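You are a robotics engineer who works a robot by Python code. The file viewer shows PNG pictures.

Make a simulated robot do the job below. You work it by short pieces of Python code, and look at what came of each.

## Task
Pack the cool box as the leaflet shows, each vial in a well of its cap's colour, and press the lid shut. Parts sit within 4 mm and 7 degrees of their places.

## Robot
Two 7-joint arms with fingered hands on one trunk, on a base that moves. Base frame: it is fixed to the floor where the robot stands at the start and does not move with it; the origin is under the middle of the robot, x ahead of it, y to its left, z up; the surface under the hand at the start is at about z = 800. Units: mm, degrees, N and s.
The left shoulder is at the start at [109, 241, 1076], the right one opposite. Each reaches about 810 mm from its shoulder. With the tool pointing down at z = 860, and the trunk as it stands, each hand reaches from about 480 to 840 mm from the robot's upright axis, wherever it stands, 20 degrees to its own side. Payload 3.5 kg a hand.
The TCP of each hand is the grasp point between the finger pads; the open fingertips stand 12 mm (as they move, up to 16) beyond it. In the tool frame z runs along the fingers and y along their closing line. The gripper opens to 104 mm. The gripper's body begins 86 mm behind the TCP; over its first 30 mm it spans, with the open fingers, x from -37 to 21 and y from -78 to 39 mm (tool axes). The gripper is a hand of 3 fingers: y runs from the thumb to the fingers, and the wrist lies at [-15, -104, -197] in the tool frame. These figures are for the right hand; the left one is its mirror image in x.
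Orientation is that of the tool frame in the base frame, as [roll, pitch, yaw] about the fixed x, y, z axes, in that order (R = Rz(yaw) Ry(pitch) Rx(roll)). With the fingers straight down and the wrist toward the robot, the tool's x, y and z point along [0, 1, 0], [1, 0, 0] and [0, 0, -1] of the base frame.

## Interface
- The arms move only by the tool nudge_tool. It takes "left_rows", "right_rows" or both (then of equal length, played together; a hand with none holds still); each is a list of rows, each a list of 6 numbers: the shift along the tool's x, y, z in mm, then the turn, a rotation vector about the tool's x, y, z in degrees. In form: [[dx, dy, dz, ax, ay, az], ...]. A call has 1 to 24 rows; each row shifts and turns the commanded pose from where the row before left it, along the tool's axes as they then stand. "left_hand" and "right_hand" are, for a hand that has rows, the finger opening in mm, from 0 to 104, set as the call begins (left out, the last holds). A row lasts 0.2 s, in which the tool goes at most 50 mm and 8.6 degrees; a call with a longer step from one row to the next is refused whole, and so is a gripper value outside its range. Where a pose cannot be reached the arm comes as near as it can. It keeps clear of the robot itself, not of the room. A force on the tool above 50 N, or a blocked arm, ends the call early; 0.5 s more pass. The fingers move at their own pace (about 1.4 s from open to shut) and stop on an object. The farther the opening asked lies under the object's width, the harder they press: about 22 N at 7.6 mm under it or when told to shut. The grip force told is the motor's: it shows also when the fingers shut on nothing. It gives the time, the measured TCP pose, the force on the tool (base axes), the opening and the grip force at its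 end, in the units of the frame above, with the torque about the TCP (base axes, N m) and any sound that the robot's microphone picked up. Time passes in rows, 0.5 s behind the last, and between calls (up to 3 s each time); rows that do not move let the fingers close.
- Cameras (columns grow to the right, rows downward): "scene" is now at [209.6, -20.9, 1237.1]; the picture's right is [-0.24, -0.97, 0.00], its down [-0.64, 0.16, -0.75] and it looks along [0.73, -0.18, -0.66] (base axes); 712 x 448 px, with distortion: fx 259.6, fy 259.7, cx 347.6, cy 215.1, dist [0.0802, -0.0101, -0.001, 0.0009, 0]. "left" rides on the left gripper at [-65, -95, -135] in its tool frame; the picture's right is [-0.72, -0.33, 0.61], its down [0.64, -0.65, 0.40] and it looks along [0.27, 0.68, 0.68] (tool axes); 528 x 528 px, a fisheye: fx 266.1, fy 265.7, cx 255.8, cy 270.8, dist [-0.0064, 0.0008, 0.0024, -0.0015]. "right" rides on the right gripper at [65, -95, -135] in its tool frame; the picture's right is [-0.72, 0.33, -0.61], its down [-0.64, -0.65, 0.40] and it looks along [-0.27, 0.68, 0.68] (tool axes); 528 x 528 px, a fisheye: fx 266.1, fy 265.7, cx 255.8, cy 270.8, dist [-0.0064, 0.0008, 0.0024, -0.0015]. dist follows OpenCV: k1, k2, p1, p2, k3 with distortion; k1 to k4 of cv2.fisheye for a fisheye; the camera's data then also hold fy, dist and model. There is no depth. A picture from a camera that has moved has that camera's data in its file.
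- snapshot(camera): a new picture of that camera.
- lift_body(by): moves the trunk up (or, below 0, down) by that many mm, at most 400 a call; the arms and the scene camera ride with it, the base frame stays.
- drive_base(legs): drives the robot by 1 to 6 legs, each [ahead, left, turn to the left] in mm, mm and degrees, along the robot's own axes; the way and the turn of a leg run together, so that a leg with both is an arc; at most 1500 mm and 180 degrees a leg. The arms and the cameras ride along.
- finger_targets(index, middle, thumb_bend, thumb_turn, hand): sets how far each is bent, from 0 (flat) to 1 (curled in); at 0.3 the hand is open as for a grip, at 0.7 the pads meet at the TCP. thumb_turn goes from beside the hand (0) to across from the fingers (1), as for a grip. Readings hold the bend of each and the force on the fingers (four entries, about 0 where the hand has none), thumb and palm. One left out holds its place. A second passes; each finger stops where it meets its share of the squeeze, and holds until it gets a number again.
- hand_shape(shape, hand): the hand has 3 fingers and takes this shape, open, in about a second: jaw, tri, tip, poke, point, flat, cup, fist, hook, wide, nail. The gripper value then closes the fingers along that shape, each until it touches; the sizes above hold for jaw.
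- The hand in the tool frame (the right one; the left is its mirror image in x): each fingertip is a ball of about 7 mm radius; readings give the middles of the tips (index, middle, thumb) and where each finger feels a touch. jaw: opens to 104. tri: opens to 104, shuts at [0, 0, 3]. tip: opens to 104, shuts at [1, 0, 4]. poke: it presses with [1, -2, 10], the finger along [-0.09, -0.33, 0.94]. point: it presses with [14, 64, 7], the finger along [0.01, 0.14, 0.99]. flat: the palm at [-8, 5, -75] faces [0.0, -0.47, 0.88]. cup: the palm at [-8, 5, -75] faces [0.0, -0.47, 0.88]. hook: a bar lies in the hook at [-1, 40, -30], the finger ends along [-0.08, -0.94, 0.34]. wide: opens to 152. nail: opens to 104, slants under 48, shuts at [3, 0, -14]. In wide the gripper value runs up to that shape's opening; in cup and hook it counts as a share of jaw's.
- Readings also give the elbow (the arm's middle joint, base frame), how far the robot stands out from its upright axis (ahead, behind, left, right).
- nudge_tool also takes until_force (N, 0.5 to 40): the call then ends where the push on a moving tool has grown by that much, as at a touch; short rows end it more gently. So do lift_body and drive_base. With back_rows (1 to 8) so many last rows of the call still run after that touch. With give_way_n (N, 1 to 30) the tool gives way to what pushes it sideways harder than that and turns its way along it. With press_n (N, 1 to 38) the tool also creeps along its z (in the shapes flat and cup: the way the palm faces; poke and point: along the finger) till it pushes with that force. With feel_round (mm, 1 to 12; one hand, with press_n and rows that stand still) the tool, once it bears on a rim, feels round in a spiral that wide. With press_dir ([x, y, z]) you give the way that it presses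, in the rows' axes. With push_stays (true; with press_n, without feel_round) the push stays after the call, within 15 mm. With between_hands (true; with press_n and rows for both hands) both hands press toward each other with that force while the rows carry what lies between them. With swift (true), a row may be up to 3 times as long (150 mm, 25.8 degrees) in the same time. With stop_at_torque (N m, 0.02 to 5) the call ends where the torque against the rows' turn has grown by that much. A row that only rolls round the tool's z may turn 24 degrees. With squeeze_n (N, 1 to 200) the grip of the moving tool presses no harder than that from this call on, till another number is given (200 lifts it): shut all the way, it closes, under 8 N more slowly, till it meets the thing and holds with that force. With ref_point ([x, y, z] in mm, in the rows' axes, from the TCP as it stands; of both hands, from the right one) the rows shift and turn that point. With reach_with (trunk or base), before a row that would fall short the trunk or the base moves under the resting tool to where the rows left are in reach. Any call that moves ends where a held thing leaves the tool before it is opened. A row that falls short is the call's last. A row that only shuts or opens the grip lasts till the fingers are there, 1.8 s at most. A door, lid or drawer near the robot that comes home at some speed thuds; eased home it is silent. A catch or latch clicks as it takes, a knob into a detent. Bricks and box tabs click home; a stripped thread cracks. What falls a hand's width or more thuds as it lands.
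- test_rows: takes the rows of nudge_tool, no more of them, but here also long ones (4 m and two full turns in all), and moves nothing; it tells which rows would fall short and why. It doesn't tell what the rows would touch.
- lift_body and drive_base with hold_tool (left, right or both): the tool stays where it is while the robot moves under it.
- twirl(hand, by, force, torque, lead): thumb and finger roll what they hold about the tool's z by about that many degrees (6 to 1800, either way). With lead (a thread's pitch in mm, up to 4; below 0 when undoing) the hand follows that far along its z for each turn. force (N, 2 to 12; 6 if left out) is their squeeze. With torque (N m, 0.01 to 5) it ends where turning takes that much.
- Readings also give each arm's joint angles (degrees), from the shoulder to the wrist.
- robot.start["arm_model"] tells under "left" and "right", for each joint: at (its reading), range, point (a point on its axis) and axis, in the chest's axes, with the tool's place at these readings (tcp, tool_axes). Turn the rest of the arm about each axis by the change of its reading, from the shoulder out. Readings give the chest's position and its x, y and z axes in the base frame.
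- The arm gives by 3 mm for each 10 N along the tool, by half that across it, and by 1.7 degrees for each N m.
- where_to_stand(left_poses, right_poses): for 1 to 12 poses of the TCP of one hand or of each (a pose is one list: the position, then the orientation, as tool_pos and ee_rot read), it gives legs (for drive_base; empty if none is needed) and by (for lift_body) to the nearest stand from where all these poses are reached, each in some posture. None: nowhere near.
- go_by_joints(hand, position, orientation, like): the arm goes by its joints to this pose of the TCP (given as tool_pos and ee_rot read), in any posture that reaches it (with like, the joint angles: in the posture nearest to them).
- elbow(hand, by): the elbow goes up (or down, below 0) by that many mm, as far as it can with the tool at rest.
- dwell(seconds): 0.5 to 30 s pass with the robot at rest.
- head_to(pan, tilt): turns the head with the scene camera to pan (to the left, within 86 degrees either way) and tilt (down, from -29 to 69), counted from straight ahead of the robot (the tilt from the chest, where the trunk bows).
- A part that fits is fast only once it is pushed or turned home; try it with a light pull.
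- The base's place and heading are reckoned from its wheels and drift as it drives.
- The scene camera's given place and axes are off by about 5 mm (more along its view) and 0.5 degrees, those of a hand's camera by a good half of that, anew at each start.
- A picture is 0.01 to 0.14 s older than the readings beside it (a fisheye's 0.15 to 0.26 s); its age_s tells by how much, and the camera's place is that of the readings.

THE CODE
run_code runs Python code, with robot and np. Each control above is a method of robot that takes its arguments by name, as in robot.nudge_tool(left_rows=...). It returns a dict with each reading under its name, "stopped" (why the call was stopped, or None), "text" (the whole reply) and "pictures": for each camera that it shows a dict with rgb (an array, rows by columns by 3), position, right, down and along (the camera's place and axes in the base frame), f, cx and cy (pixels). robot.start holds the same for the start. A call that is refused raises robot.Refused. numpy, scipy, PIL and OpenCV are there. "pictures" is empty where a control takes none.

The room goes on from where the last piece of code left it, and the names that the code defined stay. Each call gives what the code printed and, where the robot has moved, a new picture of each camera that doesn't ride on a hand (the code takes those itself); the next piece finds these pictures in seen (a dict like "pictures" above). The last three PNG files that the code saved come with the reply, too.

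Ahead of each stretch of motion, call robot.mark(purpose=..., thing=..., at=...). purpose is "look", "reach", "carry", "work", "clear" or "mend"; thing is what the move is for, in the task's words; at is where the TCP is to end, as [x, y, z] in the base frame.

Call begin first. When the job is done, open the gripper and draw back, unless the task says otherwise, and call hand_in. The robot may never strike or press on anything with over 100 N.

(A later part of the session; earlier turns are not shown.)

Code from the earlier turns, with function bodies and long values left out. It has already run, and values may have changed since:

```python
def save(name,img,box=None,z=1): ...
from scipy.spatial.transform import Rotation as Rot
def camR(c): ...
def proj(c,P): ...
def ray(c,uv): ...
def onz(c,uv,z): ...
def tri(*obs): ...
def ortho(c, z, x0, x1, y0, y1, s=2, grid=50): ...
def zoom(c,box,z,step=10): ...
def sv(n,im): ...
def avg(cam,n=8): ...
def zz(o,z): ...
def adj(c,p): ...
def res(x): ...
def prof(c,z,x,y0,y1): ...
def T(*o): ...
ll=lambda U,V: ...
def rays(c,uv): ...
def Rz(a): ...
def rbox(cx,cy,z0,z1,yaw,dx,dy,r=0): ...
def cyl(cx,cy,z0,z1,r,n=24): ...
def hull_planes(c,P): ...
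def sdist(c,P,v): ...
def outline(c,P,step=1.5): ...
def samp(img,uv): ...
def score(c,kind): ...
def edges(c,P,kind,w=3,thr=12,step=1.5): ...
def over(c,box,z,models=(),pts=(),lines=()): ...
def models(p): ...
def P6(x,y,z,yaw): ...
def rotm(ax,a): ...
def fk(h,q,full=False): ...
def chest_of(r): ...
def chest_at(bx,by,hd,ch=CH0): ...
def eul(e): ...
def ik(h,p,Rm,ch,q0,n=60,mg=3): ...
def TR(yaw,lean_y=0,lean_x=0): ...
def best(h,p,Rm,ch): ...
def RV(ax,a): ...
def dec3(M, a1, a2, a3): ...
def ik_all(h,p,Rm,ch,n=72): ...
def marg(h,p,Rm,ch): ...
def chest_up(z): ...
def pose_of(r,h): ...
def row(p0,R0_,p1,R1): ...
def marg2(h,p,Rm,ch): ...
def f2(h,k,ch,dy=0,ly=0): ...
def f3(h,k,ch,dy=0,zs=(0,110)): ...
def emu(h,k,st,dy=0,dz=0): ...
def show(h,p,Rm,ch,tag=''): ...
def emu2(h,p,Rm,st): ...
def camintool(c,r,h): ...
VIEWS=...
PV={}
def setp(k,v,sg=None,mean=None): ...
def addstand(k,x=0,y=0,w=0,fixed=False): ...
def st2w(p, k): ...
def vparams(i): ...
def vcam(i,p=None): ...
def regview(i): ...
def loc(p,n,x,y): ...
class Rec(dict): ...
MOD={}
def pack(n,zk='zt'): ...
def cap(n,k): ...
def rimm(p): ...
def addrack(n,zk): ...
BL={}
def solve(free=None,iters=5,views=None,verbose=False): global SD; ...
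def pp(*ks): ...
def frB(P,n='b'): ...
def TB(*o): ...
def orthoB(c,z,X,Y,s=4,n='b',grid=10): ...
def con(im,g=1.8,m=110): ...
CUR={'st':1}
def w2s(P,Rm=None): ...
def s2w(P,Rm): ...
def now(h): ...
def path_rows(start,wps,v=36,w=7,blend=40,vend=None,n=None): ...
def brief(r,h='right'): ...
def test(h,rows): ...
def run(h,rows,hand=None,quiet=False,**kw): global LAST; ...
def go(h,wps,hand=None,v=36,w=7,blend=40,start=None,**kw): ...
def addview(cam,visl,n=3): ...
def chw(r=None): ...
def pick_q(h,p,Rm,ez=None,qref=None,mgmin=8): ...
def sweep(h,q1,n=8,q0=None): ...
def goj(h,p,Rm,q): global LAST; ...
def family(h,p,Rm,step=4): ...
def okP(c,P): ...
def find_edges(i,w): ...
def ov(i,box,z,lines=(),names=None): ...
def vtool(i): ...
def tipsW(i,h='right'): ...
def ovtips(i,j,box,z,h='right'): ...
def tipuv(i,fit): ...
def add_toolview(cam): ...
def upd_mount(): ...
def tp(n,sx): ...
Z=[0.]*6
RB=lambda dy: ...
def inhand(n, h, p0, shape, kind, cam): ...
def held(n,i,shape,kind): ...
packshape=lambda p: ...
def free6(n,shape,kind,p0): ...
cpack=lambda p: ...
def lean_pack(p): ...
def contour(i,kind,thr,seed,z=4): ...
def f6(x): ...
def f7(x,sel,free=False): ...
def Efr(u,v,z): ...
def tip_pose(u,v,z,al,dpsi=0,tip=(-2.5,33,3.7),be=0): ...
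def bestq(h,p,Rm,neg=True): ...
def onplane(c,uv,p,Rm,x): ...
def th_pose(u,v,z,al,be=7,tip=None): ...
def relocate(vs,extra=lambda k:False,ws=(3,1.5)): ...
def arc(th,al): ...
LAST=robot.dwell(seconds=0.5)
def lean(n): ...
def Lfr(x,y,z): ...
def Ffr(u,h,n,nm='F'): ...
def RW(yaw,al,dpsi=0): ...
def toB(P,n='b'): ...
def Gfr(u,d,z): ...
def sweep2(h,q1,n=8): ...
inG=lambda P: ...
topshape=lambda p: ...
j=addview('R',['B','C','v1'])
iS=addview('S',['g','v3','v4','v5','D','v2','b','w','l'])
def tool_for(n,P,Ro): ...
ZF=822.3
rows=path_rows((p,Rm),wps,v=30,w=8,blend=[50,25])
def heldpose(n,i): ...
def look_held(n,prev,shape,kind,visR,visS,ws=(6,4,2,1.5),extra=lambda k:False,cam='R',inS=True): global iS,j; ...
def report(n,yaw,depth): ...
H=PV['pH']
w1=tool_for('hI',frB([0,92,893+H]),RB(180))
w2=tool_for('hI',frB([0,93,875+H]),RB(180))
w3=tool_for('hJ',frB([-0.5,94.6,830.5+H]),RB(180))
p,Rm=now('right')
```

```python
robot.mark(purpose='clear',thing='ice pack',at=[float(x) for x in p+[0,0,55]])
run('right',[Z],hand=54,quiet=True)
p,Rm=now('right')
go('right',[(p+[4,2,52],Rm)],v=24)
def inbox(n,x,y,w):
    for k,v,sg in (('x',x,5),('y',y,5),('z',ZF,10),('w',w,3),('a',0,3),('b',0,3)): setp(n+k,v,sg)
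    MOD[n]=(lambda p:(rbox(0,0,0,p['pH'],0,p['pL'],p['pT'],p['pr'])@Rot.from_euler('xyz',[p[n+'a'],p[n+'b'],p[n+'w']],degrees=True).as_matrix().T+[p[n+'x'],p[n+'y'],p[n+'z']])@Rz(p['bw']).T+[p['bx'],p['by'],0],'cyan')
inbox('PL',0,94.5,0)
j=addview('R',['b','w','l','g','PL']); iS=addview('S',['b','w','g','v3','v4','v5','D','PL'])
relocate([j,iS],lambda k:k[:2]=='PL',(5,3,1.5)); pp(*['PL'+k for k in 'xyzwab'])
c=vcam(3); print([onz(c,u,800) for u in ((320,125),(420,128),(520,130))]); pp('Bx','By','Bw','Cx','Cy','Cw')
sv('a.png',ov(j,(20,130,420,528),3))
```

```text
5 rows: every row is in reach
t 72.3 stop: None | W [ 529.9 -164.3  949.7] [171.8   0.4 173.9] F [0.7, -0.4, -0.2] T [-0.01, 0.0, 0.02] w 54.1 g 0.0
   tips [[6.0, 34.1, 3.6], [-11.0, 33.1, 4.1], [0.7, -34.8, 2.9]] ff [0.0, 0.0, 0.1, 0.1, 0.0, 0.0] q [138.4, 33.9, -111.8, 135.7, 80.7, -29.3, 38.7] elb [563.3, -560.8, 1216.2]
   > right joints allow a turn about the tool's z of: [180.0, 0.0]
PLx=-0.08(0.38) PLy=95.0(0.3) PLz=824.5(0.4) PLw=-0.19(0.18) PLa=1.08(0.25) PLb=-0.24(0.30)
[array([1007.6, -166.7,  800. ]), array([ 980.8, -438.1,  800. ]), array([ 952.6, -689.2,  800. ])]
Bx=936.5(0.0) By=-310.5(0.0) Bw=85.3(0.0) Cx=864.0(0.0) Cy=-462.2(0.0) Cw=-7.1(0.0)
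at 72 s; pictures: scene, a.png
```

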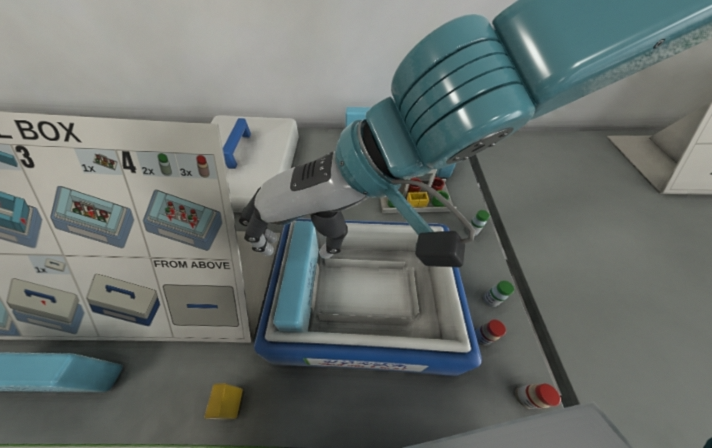

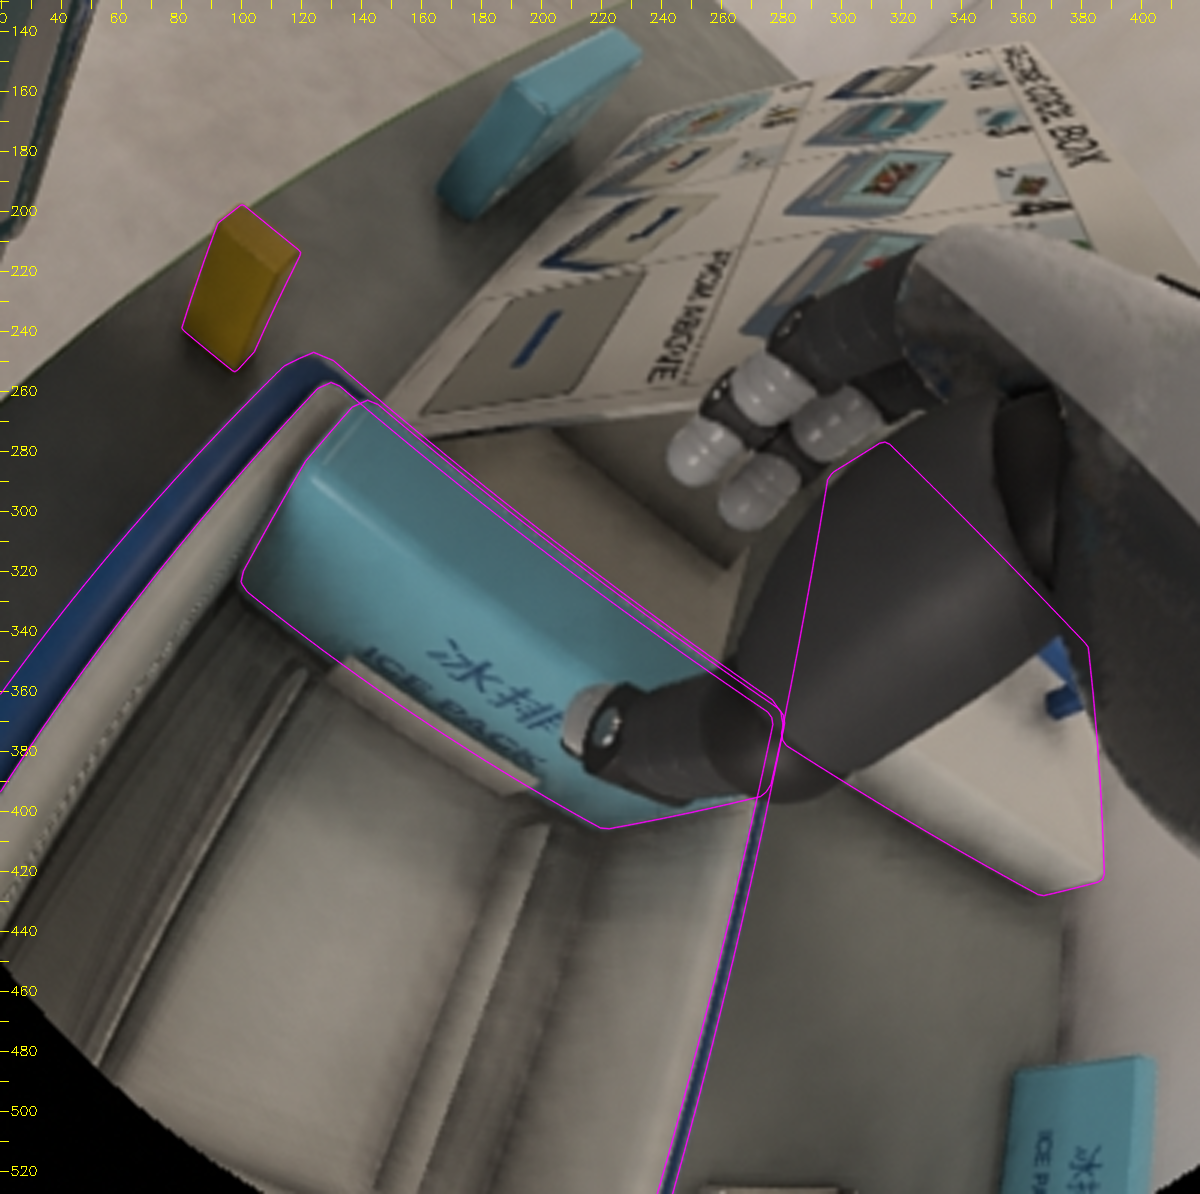

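```python
ZF=823.3
gB=np.array([PV['Bx'],PV['By'],PV['zt']+H-16])+Rz(PV['Bw']-90)@[-1.5,0,0]; RBk=TR(PV['Bw'])
robot.mark(purpose='reach',thing='ice pack',at=[float(x) for x in gB])
wps=[(np.array([600,-195,985.]),RB(170)),(np.array([860,-290,975.]),TR(95)),(gB+[-6,0,48],RBk)]
rows=path_rows(vtool(j),wps,v=40,w=8,blend=[40,50]); 
if test('right',rows):
    run('right',rows,hand=44)
    j=addview('R',['B','C','v1','l']); iS=addview('S',['b','w','g','v3','v4','v5','D','PL','l']); relocate([j,iS])
    print(vtool(j)[0]); sv('a.png',ov(j,(0,60,450,528),2.6,lines=[[[993+.1*y,-311+y,800] for y in (-300,300)]]))
```

```text
16 rows: every row is in reach
t 76.1 stop: None | W [ 930.2 -309.7  916.5] [179.8  -0.1  85.5] F [0.4, -0.4, 0.6] T [-0.04, -0.03, 0.0] w 45.0 g 0.2
   tips [[6.2, 29.6, 4.1], [-11.5, 29.3, 3.8], [0.1, -30.3, 2.9]] ff [0.0, 0.0, 0.0, 0.0, 0.1, 0.0] q [124.1, 19.7, -123.1, 61.3, 86.7, -55.1, 61.0] elb [604.4, -485.9, 1158.4]
   > right joints allow a turn about the tool's z of: [40.0, -60.0]
[ 929.6 -310.3  915.9]
at 76 s; pictures: scene, a.png
```

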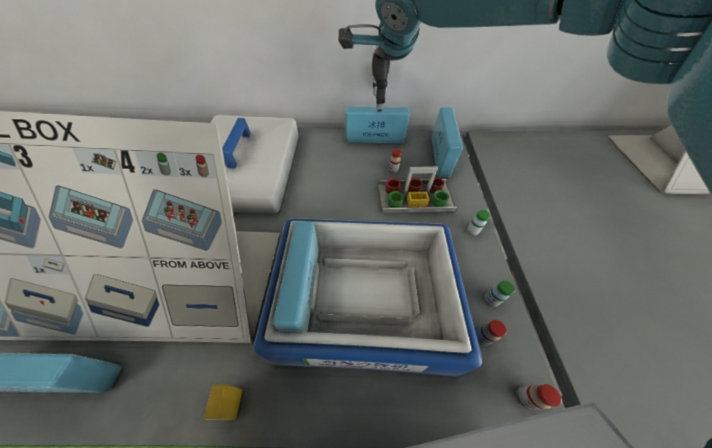

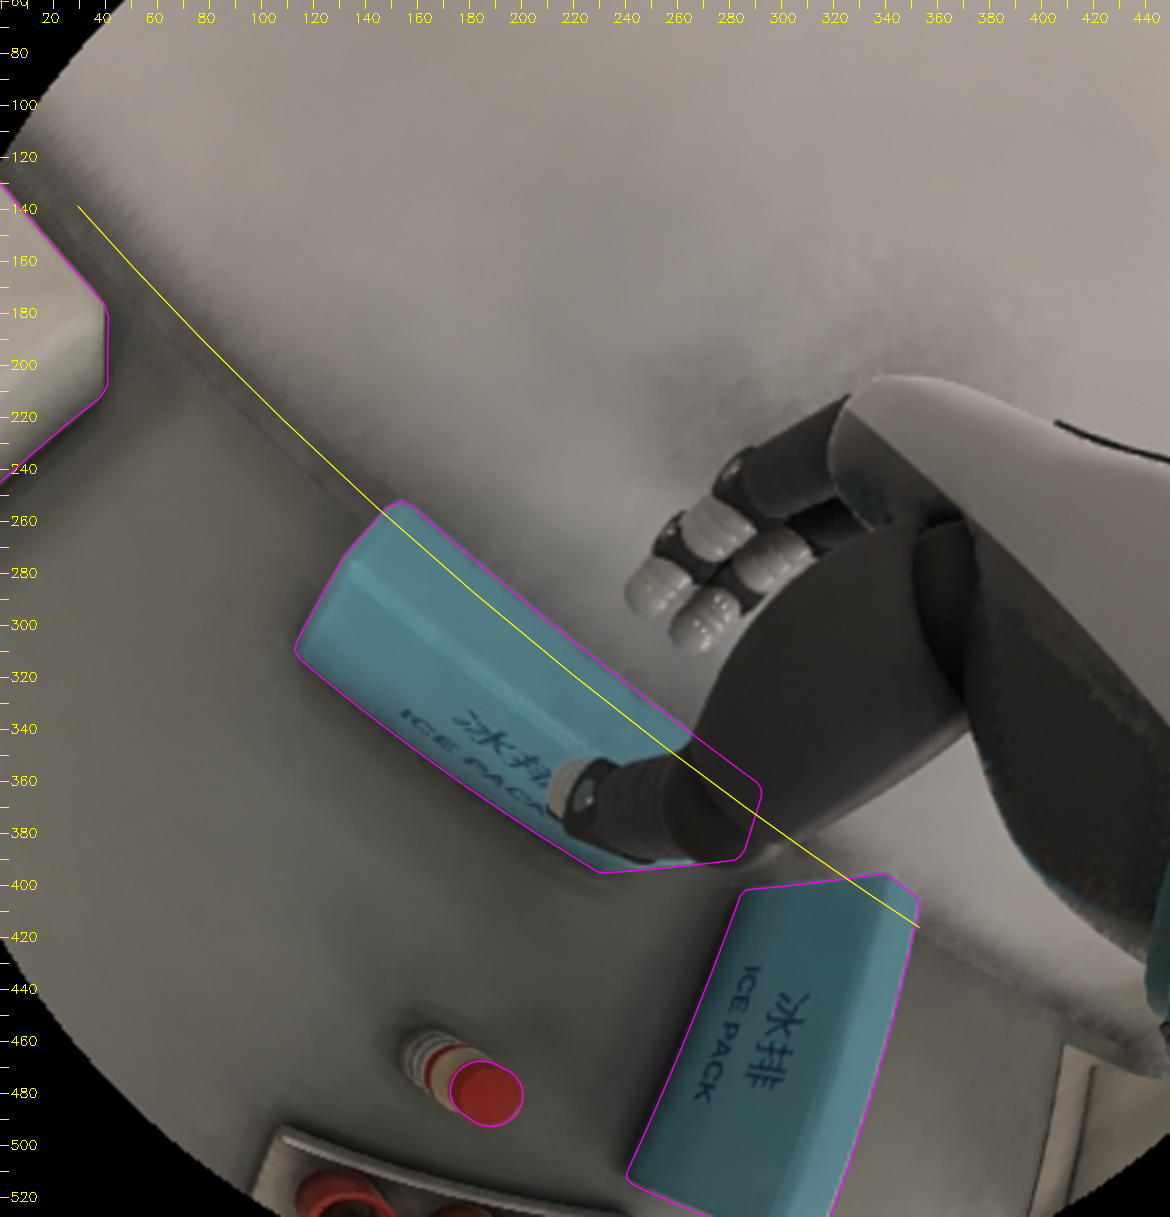

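```python
go('right',[(gB+[0,0,30],RBk),(gB,RBk)],start=vtool(j),v=12,blend=10,until_force=3.5)
def grip(h='right',want=19,**kw):
    run(h,[Z],hand=0,quiet=True,**kw)
    for k in range(3):
        if LAST[h+'_finger_force']>=want: break
        run(h,[Z],quiet=True)
    brief(LAST,h)
if not LAST['stopped']:
    grip()
    look_held('hK',[0,1,-16,0,0,0],topshape,'cyan',['C','v1','l'],['b','w','g','v3','v4','v5','D','PL','l'],ws=(5,3,1.5))
    sv('a.png',ov(j,(60,130,420,500),3.2))
```

```text
6 rows: every row is in reach
t 78.4 stop: None | W [ 935.8 -308.9  869.3] [179.8   0.   85.5] F [0.2, -0.1, 0.0] T [0.0, 0.02, 0.03] w 45.0 g 0.1
   tips [[6.2, 29.6, 4.1], [-11.5, 29.3, 3.8], [0.1, -30.3, 2.9]] ff [0.0, 0.0, 0.0, 0.0, 0.0, 0.0] q [118.6, 18.7, -123.4, 59.0, 83.1, -51.4, 63.1] elb [613.5, -480.1, 1134.5]
   > right joints allow a turn about the tool's z of: [40.0, -60.0]
t 80.1 stop: None | W [ 936.1 -308.8  869.5] [179.7  -0.1  85.5] F [0.2, -0.1, -0.6] T [-0.05, -0.03, 0.02] w 25.2 g 22.2
   tips [[5.3, 19.3, 4.8], [-11.0, 19.0, 4.6], [0.0, -20.1, 2.3]] ff [12.1, 7.4, 0.1, 0.0, 18.8, 0.0] q [118.6, 18.7, -123.5, 59.0, 83.1, -51.4, 63.1] elb [613.5, -480.1, 1134.5]
   > right_touch: [[4.3, 14.1, 4.3], [-11.0, 14.7, 3.7], [0.1, -14.9, 2.6]]
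   > right joints allow a turn about the tool's z of: [40.0, -60.0]
hK0=-1.21(0.17) hK1=-0.58(0.29) hK2=-14.9(0.3) hK3=-0.10(0.20) hK4=0.03(0.22) hK5=0.35(0.16)
at 80 s; pictures: scene, a.png
```

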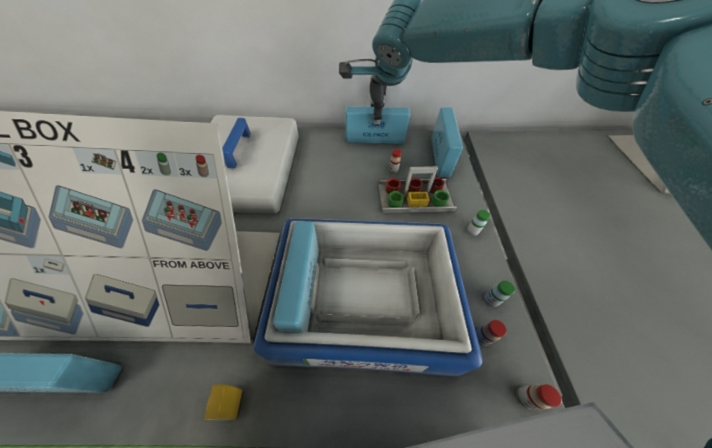

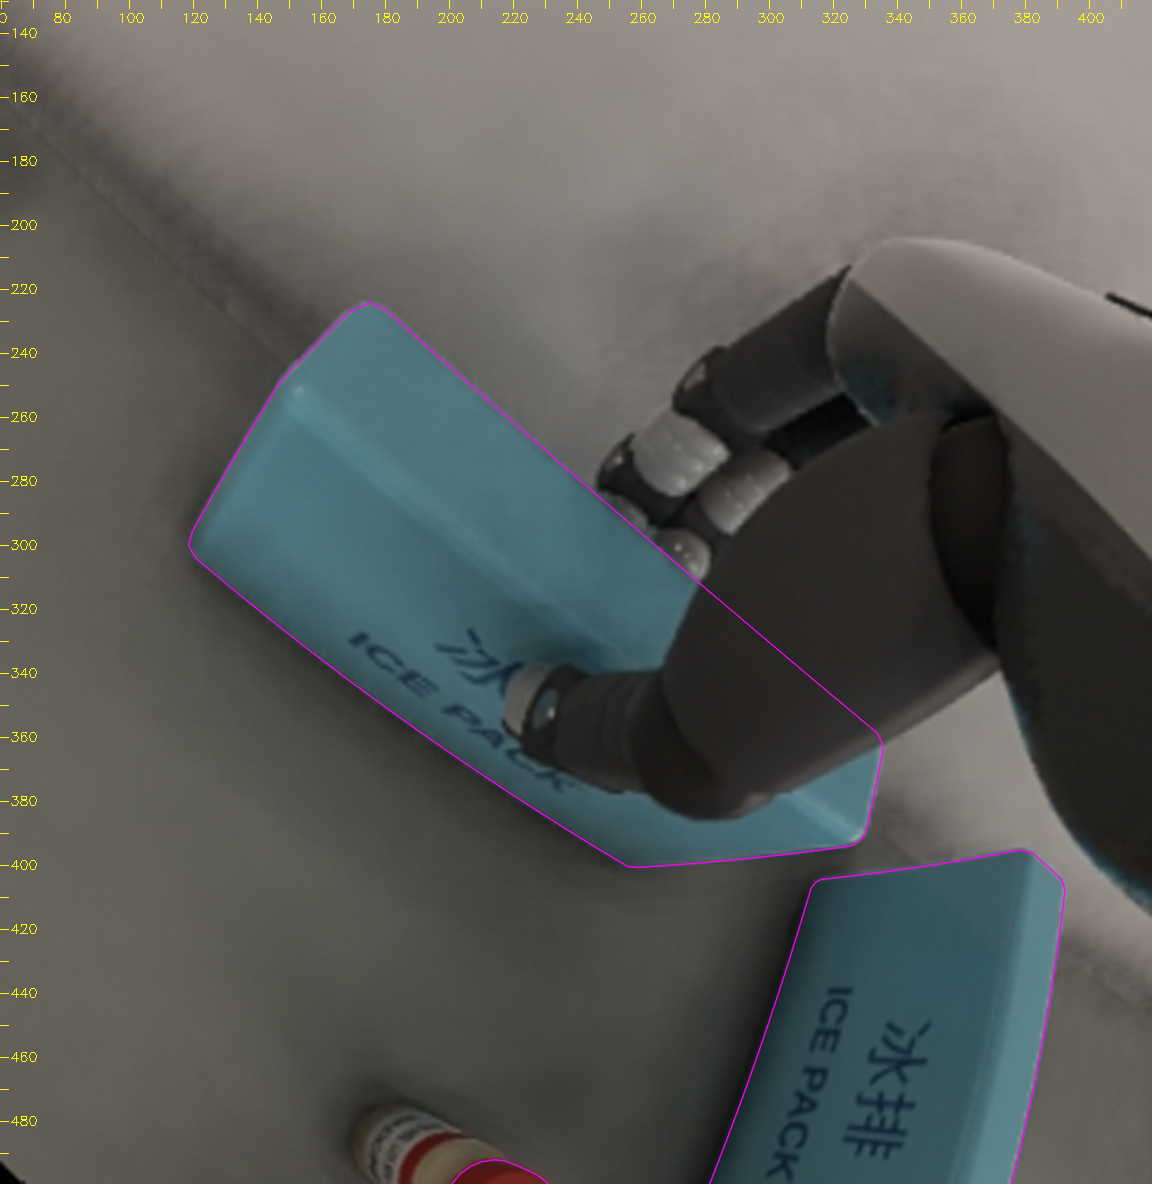

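```python
p,Rm=vtool(j)
hov=tool_for('hK',frB([57,-4,899+H]),RB(90)); fin=tool_for('hK',frB([61.3,0,831+H]),RB(90))
robot.mark(purpose='carry',thing='ice pack',at=[float(x) for x in fin[0]])
wps=[(p+[-8,0,112],Rm),(hov[0]+[30,-4,12],hov[1]),hov]
rows=path_rows((p,Rm),wps,v=32,blend=[50,20])
if test('right',rows+[row(*hov,*fin)]):
    run('right',rows)
    look_held('hL','hK',topshape,'cyan',['b','w','l','PL'],['b','w','g','v3','v4','v5','D','PL'])
    report('hL',90,H)
    sv('a.png',ov(j,(20,130,420,528),3))
```

```text
18 rows: every row is in reach
t 84.0 stop: None | W [ 577.6 -256.1  970.8] [-179.9   -0.1   85.5] F [-0.5, 0.0, -3.5] T [0.02, -0.01, -0.01] w 23.9 g 21.7
   tips [[5.3, 19.3, 4.8], [-11.0, 19.0, 4.6], [0.0, -20.1, 2.3]] ff [12.0, 6.5, 0.1, 0.0, 18.7, 0.0] q [152.6, 22.7, -109.9, 137.5, 90.1, -79.4, 124.1] elb [529.0, -510.3, 1284.6]
   > right_touch: [[5.3, 14.9, 3.8], [-11.4, 14.2, 4.4], [0.3, -14.5, 4.0]]
   > right joints allow a turn about the tool's z of: [110.0, -270.0]
hL0=-1.38(0.17) hL1=-0.58(0.29) hL2=-14.0(0.3) hL3=0.29(0.19) hL4=0.86(0.22) hL5=0.76(0.15)
top [ 57.4  -3.2 985.4] bottom [ 56.7  -1.8 901.1] rot [ 0.9  0.5 -0.5]
at 84 s; pictures: scene, a.png
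```

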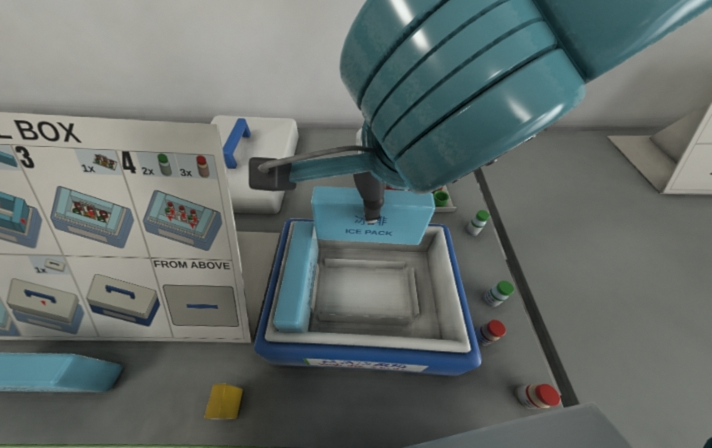

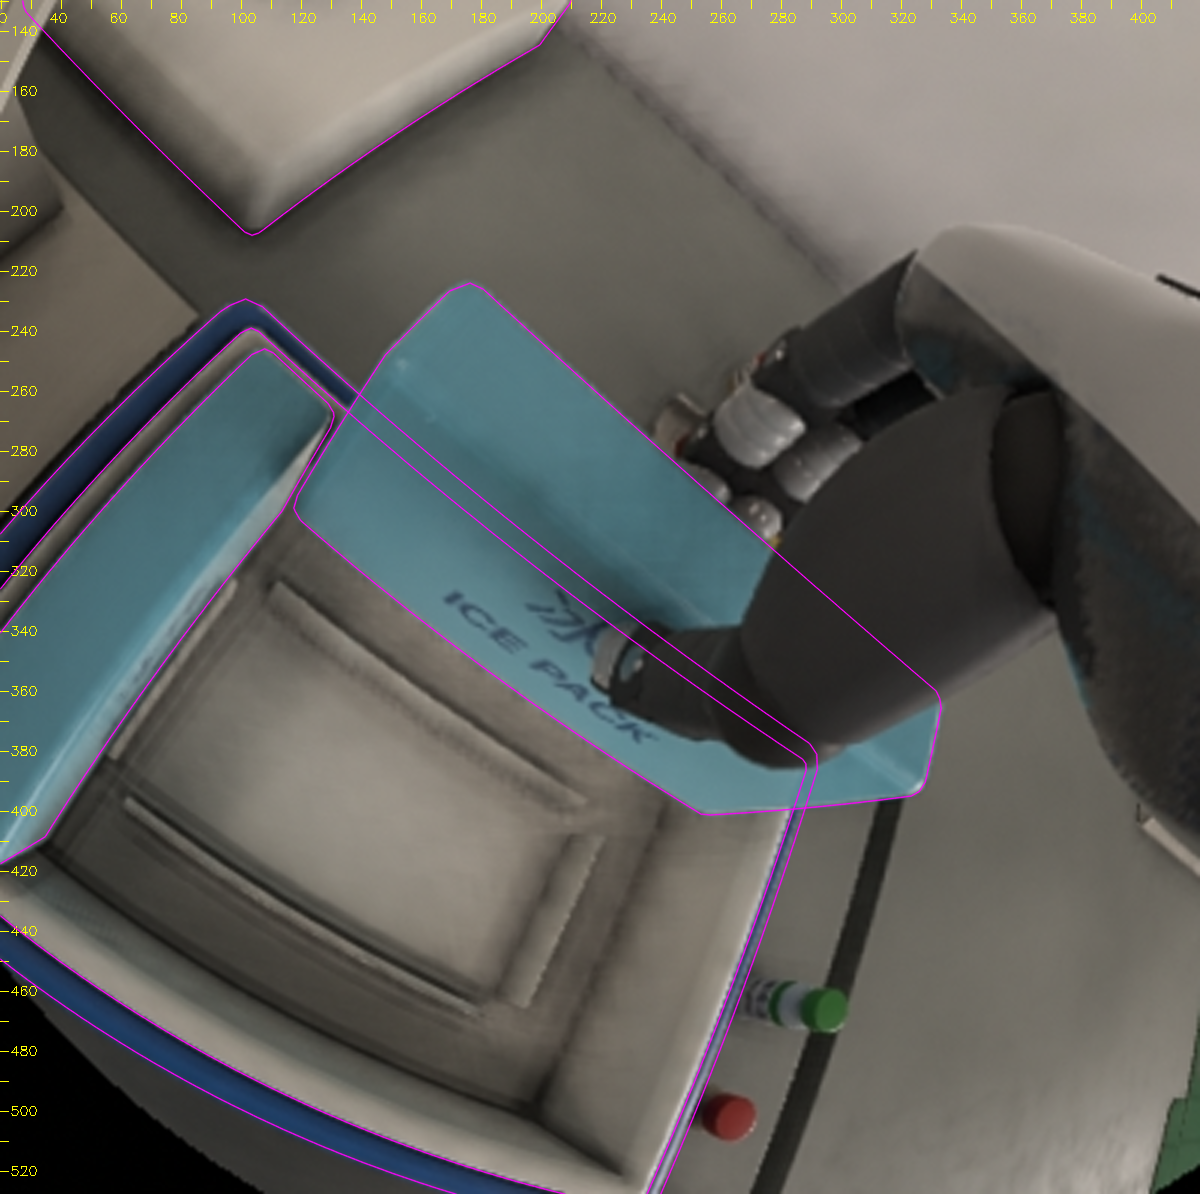

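```python
wps=[tool_for('hL',frB([x,0,z+H]),RB(90)) for x,z in ((59,892),(60,875),(61.3,851),(61.3,831.5))]
go('right',wps,start=vtool(j),v=6,w=2,blend=4,until_force=5)
look_held('hM','hL',topshape,'cyan',['b','w','l','PL'],['b','w','g','v3','v4','v5','D','PL'],ws=(3,2,1.5))
report('hM',90,H)
sv('a.png',ov(j,(20,130,420,528),3))
```

```text
14 rows: every row is in reach
t 87.5 stop: None | W [ 582.8 -254.   900.7] [179.8   1.   86.3] F [-1.1, -0.6, -0.7] T [0.01, -0.04, -0.05] w 23.9 g 21.9
   tips [[5.9, 19.2, 3.4], [-11.0, 19.0, 4.6], [-0.6, -19.5, 3.2]] ff [15.1, 6.8, 0.0, 0.0, 20.2, 0.0] q [144.5, 16.3, -117.4, 139.4, 77.0, -77.9, 134.3] elb [556.4, -470.4, 1253.1]
   > right_touch: [[5.8, 15.1, 5.1], [-10.9, 14.4, 3.6], [-0.1, -14.8, 2.9]]
   > right joints allow a turn about the tool's z of: [110.0, -20.0]
hM0=-1.32(0.21) hM1=-2.26(0.40) hM2=-14.7(0.4) hM3=-2.32(0.24) hM4=0.56(0.30) hM5=0.71(0.21)
top [ 60.2   0.5 916.4] bottom [ 63.9  -0.2 832.1] rot [-0.5 -2.5  0.3]
at 88 s; pictures: scene, a.png
```

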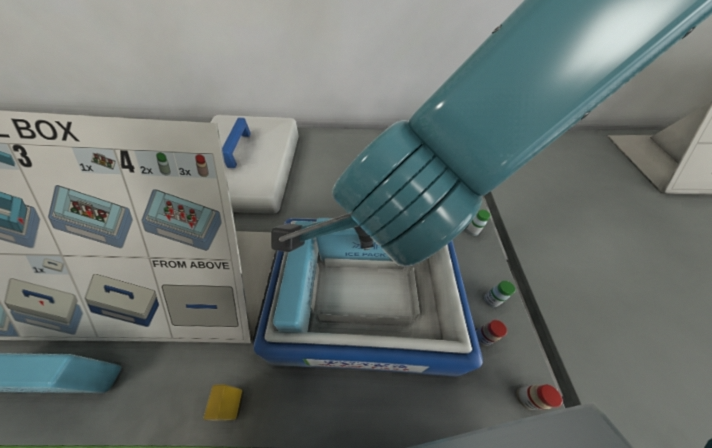

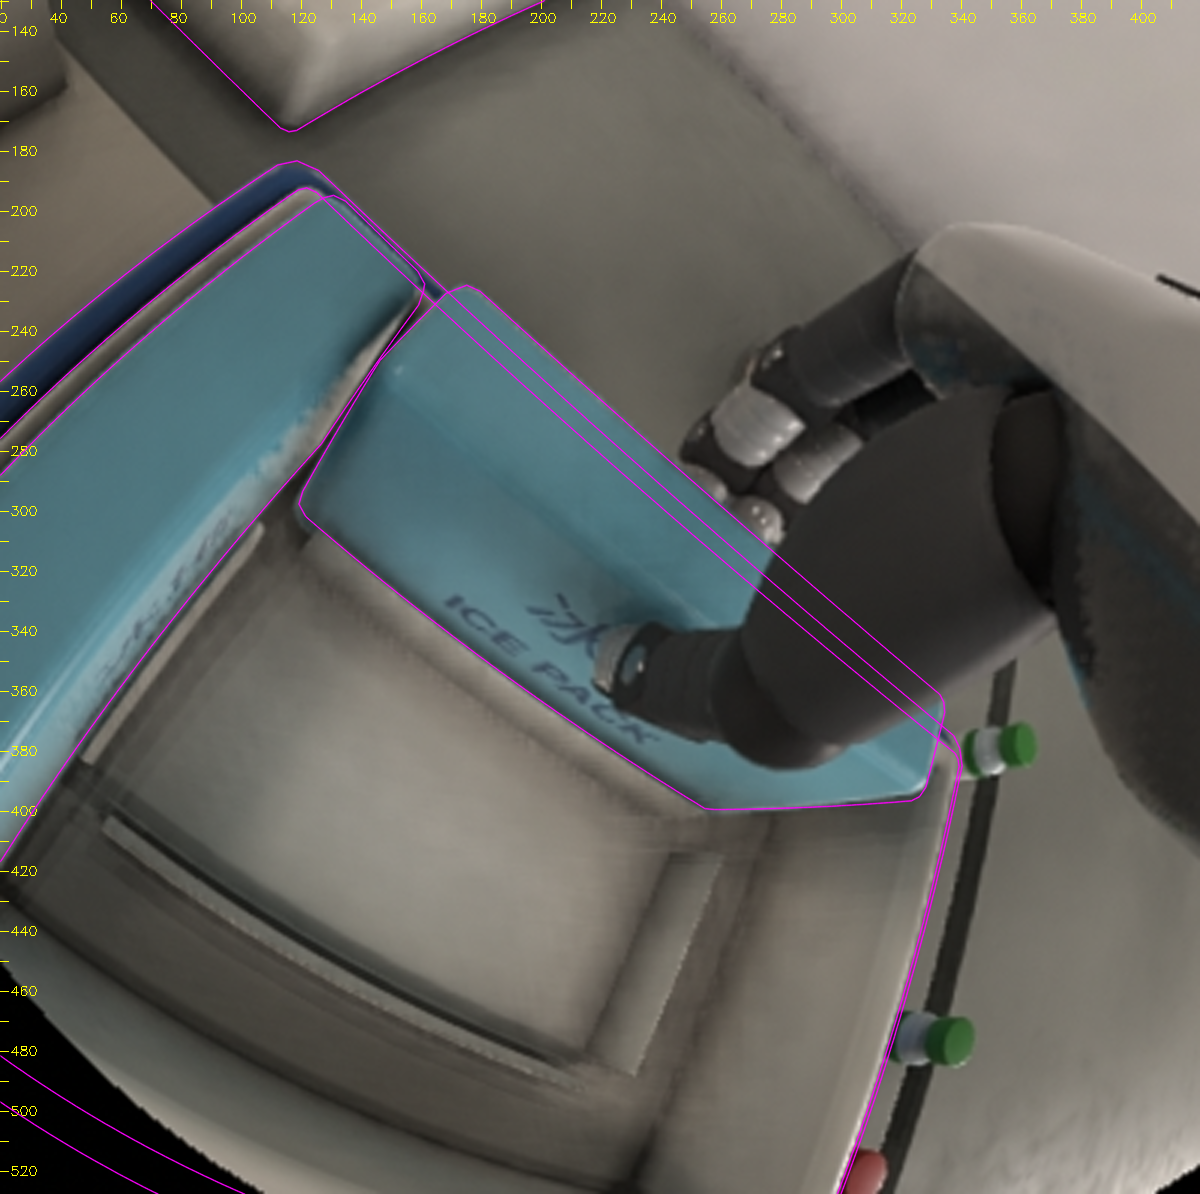

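```python
VIEWS[j]['vis'].remove('hM'); VIEWS[iS]['vis'].remove('hM'); BL.pop((j,'hM'),None); BL.pop((iS,'hM'),None)
p,Rm=vtool(j)
robot.mark(purpose='clear',thing='ice pack',at=[float(x) for x in p+[0,0,50]])
run('right',[Z],hand=50,quiet=True)
gC=np.array([PV['Cx'],PV['Cy'],PV['zt']+H-16]); RC=TR(PV['Cw']+180)
robot.mark(purpose='reach',thing='ice pack',at=[float(x) for x in gC])
wps=[(p+[3,0,60],Rm),(np.array([800,-420,965.]),TR(160)),(gC+[0,0,50],RC)]
rows=path_rows((p,Rm),wps,v=38,w=8,blend=[30,50])
if test('right',rows+[row(*wps[-1],gC,RC)]):
    run('right',rows)
    inbox('PF',61.3,0,90)
    j=addview('R',['C','v1','l','b','w']); iS=addview('S',['b','w','g','v3','v4','v5','D','PL','l','PF']); relocate([j,iS],lambda k:k[:2]=='PF',(4,2,1.5))
    pp(*['PF'+k for k in 'xyzwab']); print(vtool(j)[0]); sv('a.png',ov(j,(0,60,450,528),2.6)); sv('b.png',ov(iS,(240,180,520,390),4.5))
```

```text
17 rows: every row is in reach
t 92.5 stop: None | W [ 861.4 -462.4  917.7] [180.   -0.2 172.6] F [-0.2, 0.3, -0.3] T [-0.04, -0.01, 0.01] w 51.7 g 0.0
   tips [[6.3, 32.1, 4.1], [-10.7, 32.4, 3.6], [0.4, -33.4, 3.2]] ff [0.0, 0.0, 0.0, 0.0, 0.0, 0.1] q [111.9, 41.5, -99.6, 42.2, 132.9, -80.6, -75.0] elb [585.2, -590.7, 1106.3]
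   > right joints allow a turn about the tool's z of: [190.0, -10.0]
PFx=59.7(1.6) PFy=0.11(0.68) PFz=825.8(1.2) PFw=90.6(0.6) PFa=1.08(1.36) PFb=-0.55(0.73)
[ 861.7 -461.1  918. ]
at 93 s; pictures: scene, a.png, b.png
```

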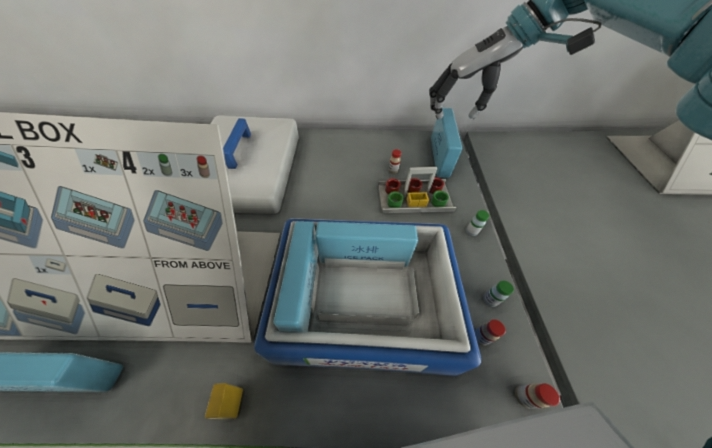

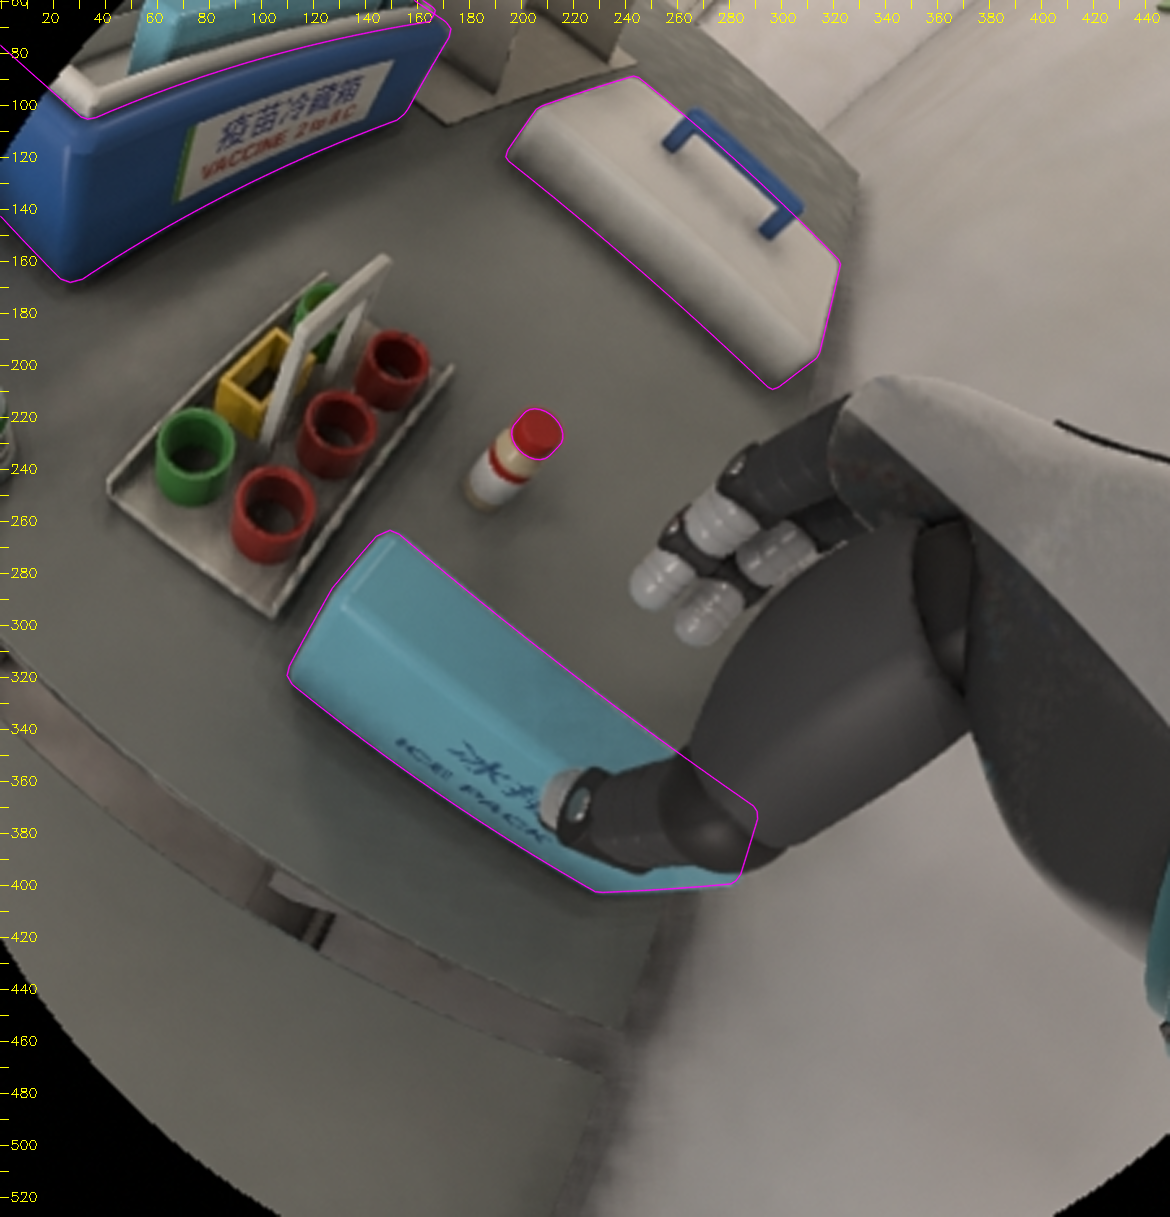

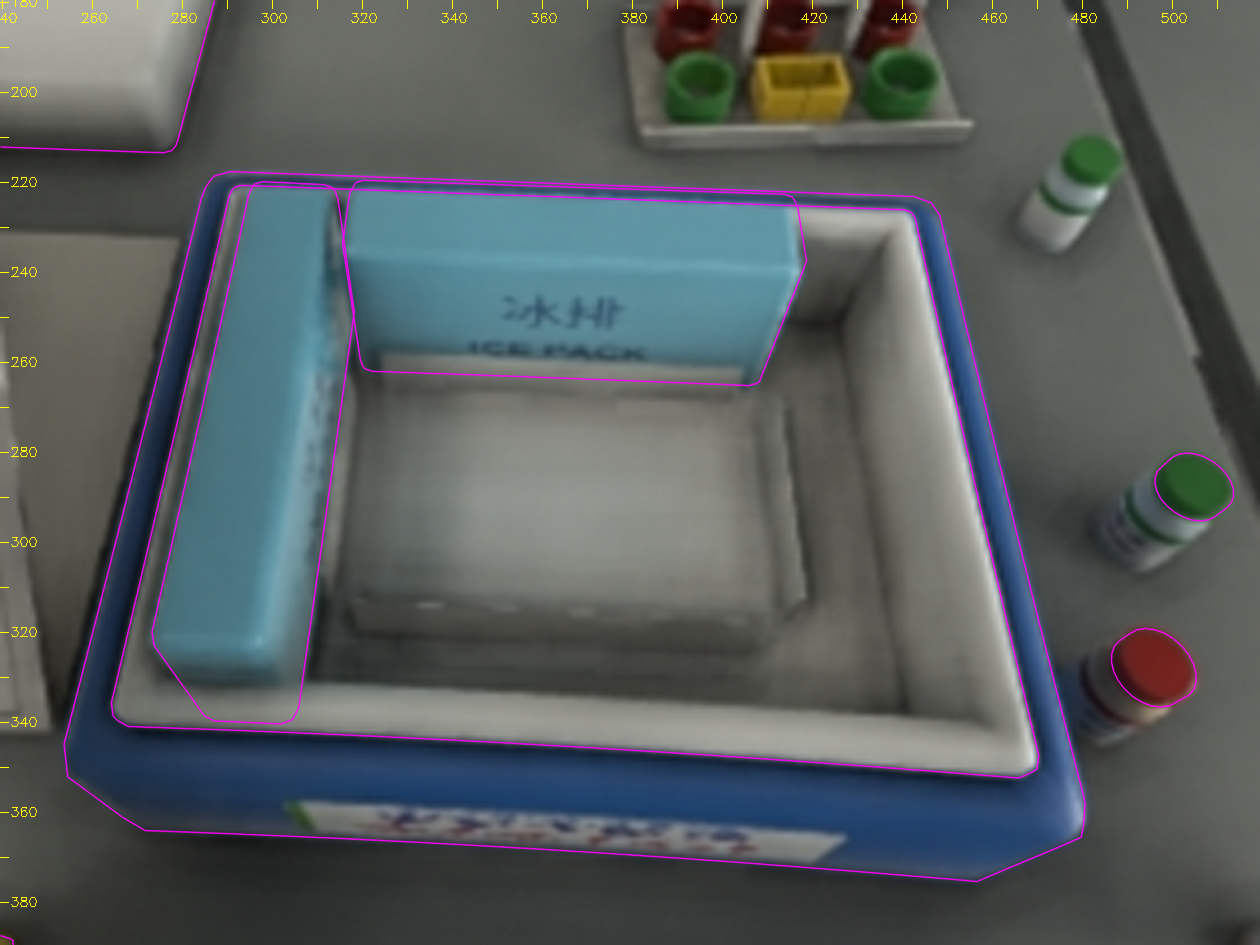

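```python
VIEWS[iS]['vis'].remove('PF'); BL.pop((iS,'PF'),None)
go('right',[(gC+[0,0,-.5],RC)],start=vtool(j),v=18,hand=46)
grip()
look_held('hN',[0,0,-16,0,0,0],topshape,'cyan',['v1','l','b','w'],['b','w','g','v3','v4','v5','D','l'],ws=(5,3,1.5))
pp('Dx','Dy','Dw','gx','gy','gw','gL','gT','gH','vH','cr','ch',*[f'v{i}{a}' for i in range(1,6) for a in 'xy'])
def P6w(P,yaw): return [*map(float,P),180,0,yaw]
bw=PV['bw']
poses=dict(sR=P6w(frB([0,-94.5,900]),180+bw),sN=P6w(frB([-61,0,900]),90+bw),D=P6w([PV['Dx'],PV['Dy'],868],85),rack=P6w([737,-376,875],90),rackP=P6w(frB([0,0,898]),90+bw),
  log=P6w([392,-76,855],89),logP=P6w(frB([-19,0,882]),180+bw),wM=P6w(frB([19,0,876]),180+bw),wGR=P6w(frB([-19,-45,876]),180+bw),lidP=P6w(frB([0,0,965]),90+bw),
  v1=P6w([820,-343,848],100),v5=P6w([388,-446,848],150),v4=P6w([457,-419,848],100))
def best_yaw(h,k,ch,yaws): return max((min(marg2(h,np.array(poses[k][:3])+[0,0,z],TR(y),ch) for z in (0,80)),y) for y in yaws)
out=[]
for bx in (-30,0,30):
  for by in (-100,-140,-180,-220):
    for hd in (0,5,10,15):
        ch=chest_at(bx,by,hd); g=lambda h,k:f3(h,k,ch,0,(0,85))
        v=dict(sR=g('right','sR'),LD=g('left','D'),LsN=g('left','sN'),rack=g('right','rack'),rackP=g('right','rackP'),log=g('right','log'),logP=g('right','logP'),wGR=g('right','wGR'),
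               v1=best_yaw('right','v1',ch,(85,110))[0],v5=best_yaw('right','v5',ch,(175,220,265))[0])
        out.append((min(v.values()),(bx,by,hd),{k:int(x) for k,x in v.items()}))
out.sort(key=lambda t:-t[0])
for o in out[:10]: print(o[1:])
```

```text
5 rows: every row is in reach
t 93.9 stop: None | W [ 865.  -462.9  867.7] [179.9   0.4 173. ] F [0.0, 0.7, -0.1] T [0.03, 0.0, -0.02] w 45.8 g 0.0
   tips [[6.2, 30.4, 4.1], [-10.0, 29.8, 3.6], [0.1, -30.4, 3.2]] ff [0.1, 0.0, 0.0, 0.0, 0.0, 0.1] q [108.6, 41.6, -103.3, 42.7, 136.3, -75.4, -79.4] elb [585.8, -591.4, 1084.0]
   > right joints allow a turn about the tool's z of: [190.0, -10.0]
t 95.6 stop: None | W [ 865.  -462.8  867.5] [179.8   0.4 173. ] F [-0.9, 1.3, 0.0] T [0.04, 0.04, 0.03] w 24.8 g 21.9
   tips [[5.9, 19.3, 4.1], [-10.8, 19.8, 4.1], [0.2, -18.8, 2.8]] ff [13.1, 8.1, 0.0, 0.0, 20.6, 0.0] q [108.5, 41.5, -103.3, 42.7, 136.3, -75.4, -79.4] elb [585.8, -591.4, 1084.0]
   > right_touch: [[5.0, 15.0, 4.4], [-10.8, 14.5, 3.7], [0.3, -15.1, 3.6]]
   > right joints allow a turn about the tool's z of: [190.0, -10.0]
hN0=0.18(0.16) hN1=0.06(0.23) hN2=-16.6(0.2) hN3=0.11(0.17) hN4=0.49(0.18) hN5=0.27(0.12)
Dx=436.5(0.0) Dy=157.3(0.0) Dw=84.9(0.0) gx=392.4(0.0) gy=-74.8(0.0) gw=-1.02(0.00) gL=29.3(0.0) gT=14.9(0.0) gH=61.9(0.0) vH=53.5(0.0) cr=9.7(0.0) ch=7.9(0.0) v1x=821.6(0.0) v1y=-343.7(0.0) v2x=643.8(0.0) v2y=-469.7(0.0) v3x=511.3(0.0) v3y=-454.3(0.0) v4x=457.3(0.0) v4y=-419.9(0.0) v5x=387.8(0.0) v5y=-447.6(0.0)
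((0, -220, 15), {'sR': 27, 'LD': 20, 'LsN': 16, 'rack': 42, 'rackP': 14, 'log': 18, 'logP': 25, 'wGR': 23, 'v1': 28, 'v5': 20})
((0, -180, 10), {'sR': 32, 'LD': 11, 'LsN': 15, 'rack': 45, 'rackP': 15, 'log': 20, 'logP': 29, 'wGR': 27, 'v1': 12, 'v5': 23})
((30, -220, 10), {'sR': 24, 'LD': 9, 'LsN': 21, 'rack': 43, 'rackP': 14, 'log': 12, 'logP': 23, 'wGR': 21, 'v1': 37, 'v5': 18})
((0, -180, 15), {'sR': 28, 'LD': 16, 'LsN': 9, 'rack': 43, 'rackP': 9, 'log': 19, 'logP': 24, 'wGR': 23, 'v1': 32, 'v5': 21})
((30, -220, 15), {'sR': 20, 'LD': 13, 'LsN': 16, 'rack': 41, 'rackP': 8, 'log': 15, 'logP': 18, 'wGR': 16, 'v1': 49, 'v5': 13})
((0, -220, 10), {'sR': 31, 'LD': 15, 'LsN': 22, 'rack': 44, 'rackP': 19, 'log': 14, 'logP': 31, 'wGR': 28, 'v1': 7, 'v5': 22})
((0, -140, 10), {'sR': 34, 'LD': 9, 'LsN': 7, 'rack': 46, 'rackP': 11, 'log': 15, 'logP': 28, 'wGR': 28, 'v1': 14, 'v5': 27})
((30, -220, 5), {'sR': 29, 'LD': 6, 'LsN': 25, 'rack': 45, 'rackP': 19, 'log': 8, 'logP': 29, 'wGR': 26, 'v1': 16, 'v5': 22})
((30, -180, 10), {'sR': 25, 'LD': 5, 'LsN': 14, 'rack': 44, 'rackP': 9, 'log': 17, 'logP': 22, 'wGR': 20, 'v1': 42, 'v5': 18})
((30, -180, 15), {'sR': 21, 'LD': 9, 'LsN': 9, 'rack': 42, 'rackP': 4, 'log': 16, 'logP': 17, 'wGR': 16, 'v1': 50, 'v5': 15})
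at 96 s; pictures: scene
```

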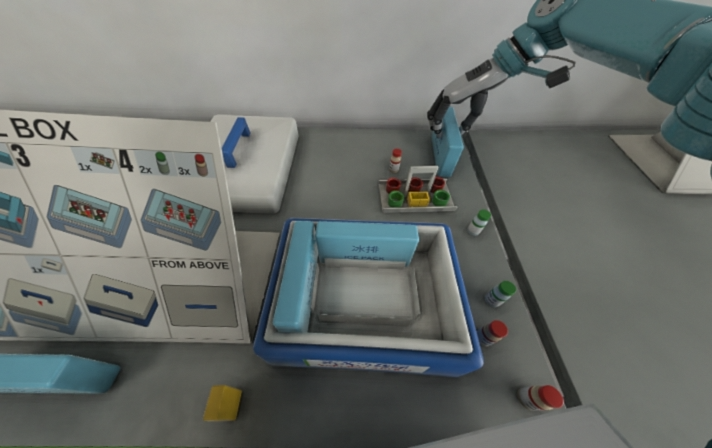

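```python
p,Rm=vtool(j)
robot.mark(purpose='carry',thing='ice pack',at=[float(x) for x in frB([0,-94.5,899])])
go('right',[(p+[0,0,75],Rm),(p+[-25,10,128],RB(180))],start=(p,Rm),v=30,blend=40)
x0,y0,h0=LAST['robot x, y, heading']; tgt=(0,-212,14)
d=Rz(-(h0+tgt[2])/2)@np.array([tgt[0]-x0,tgt[1]-y0,0.])
LAST=robot.drive_base(legs=[[float(d[0]),float(d[1]),float(tgt[2]-h0)]]); print(LAST['robot x, y, heading'],LAST['stopped'])
addstand(2); CUR['st']=2; brief(LAST); print(LAST['head pan, tilt'],LAST['chest position'])
iS=addview('S',['b','w','g','v3','v4','v5','v2','D','l','lh']); j=addview('R',['b','w','l','lh','v1']); iL=addview('L',['b','w','l','lh','D','g'])
print(relocate([j,iS,iL],lambda k:k[:3]=='st2',(7,5,3,1.5))); pp('st2x','st2y','st2w')
sv('a.png',ov(iS,(100,60,600,400),2.8)); sv('b.png',np.hstack([ov(j,(0,0,528,528),1.5),ov(iL,(0,0,528,528),1.5)]))
```

```text
7 rows: every row is in reach
t 97.4 stop: None | W [ 839.1 -454.6  995. ] [-179.6   -0.3  175.3] F [0.2, -0.1, -3.3] T [-0.01, -0.01, 0.01] w 24.0 g 22.1
   tips [[5.7, 19.8, 4.3], [-11.7, 19.2, 3.5], [1.2, -18.9, 3.3]] ff [13.3, 7.3, 0.0, 0.1, 20.5, 0.0] q [121.1, 43.0, -99.9, 47.8, 132.4, -86.7, -69.0] elb [575.8, -598.0, 1141.4]
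   > right_touch: [[6.7, 15.6, 3.7], [-11.1, 15.4, 4.6], [0.9, -14.9, 3.2]]
   > right joints allow a turn about the tool's z of: [200.0, -10.0]
[1.0, -210.5, 14.1] None
t 99.2 stop: None | W [ 685.7 -376.3  994.9] [-179.7   -0.3  179.4] F [0.2, -0.4, -3.7] T [0.02, 0.01, 0.0] w 23.7 g 21.4
   tips [[6.4, 19.2, 4.7], [-12.0, 20.2, 4.2], [0.2, -18.7, 2.4]] ff [12.8, 8.0, 0.1, 0.0, 20.7, 0.1] q [121.1, 42.9, -99.9, 47.7, 132.4, -86.8, -69.0] elb [432.5, -537.6, 1142.4]
   > right_touch: [[6.4, 15.0, 4.4], [-11.5, 14.6, 3.7], [0.5, -15.5, 2.8]]
[-12.1, 51.9] [85.9, -187.6, 1083.4]
0.14669568737884076
st2x=0.69(0.41) st2y=0.64(0.40) st2w=-0.00(0.04)
at 99 s; pictures: scene, a.png, b.png
```

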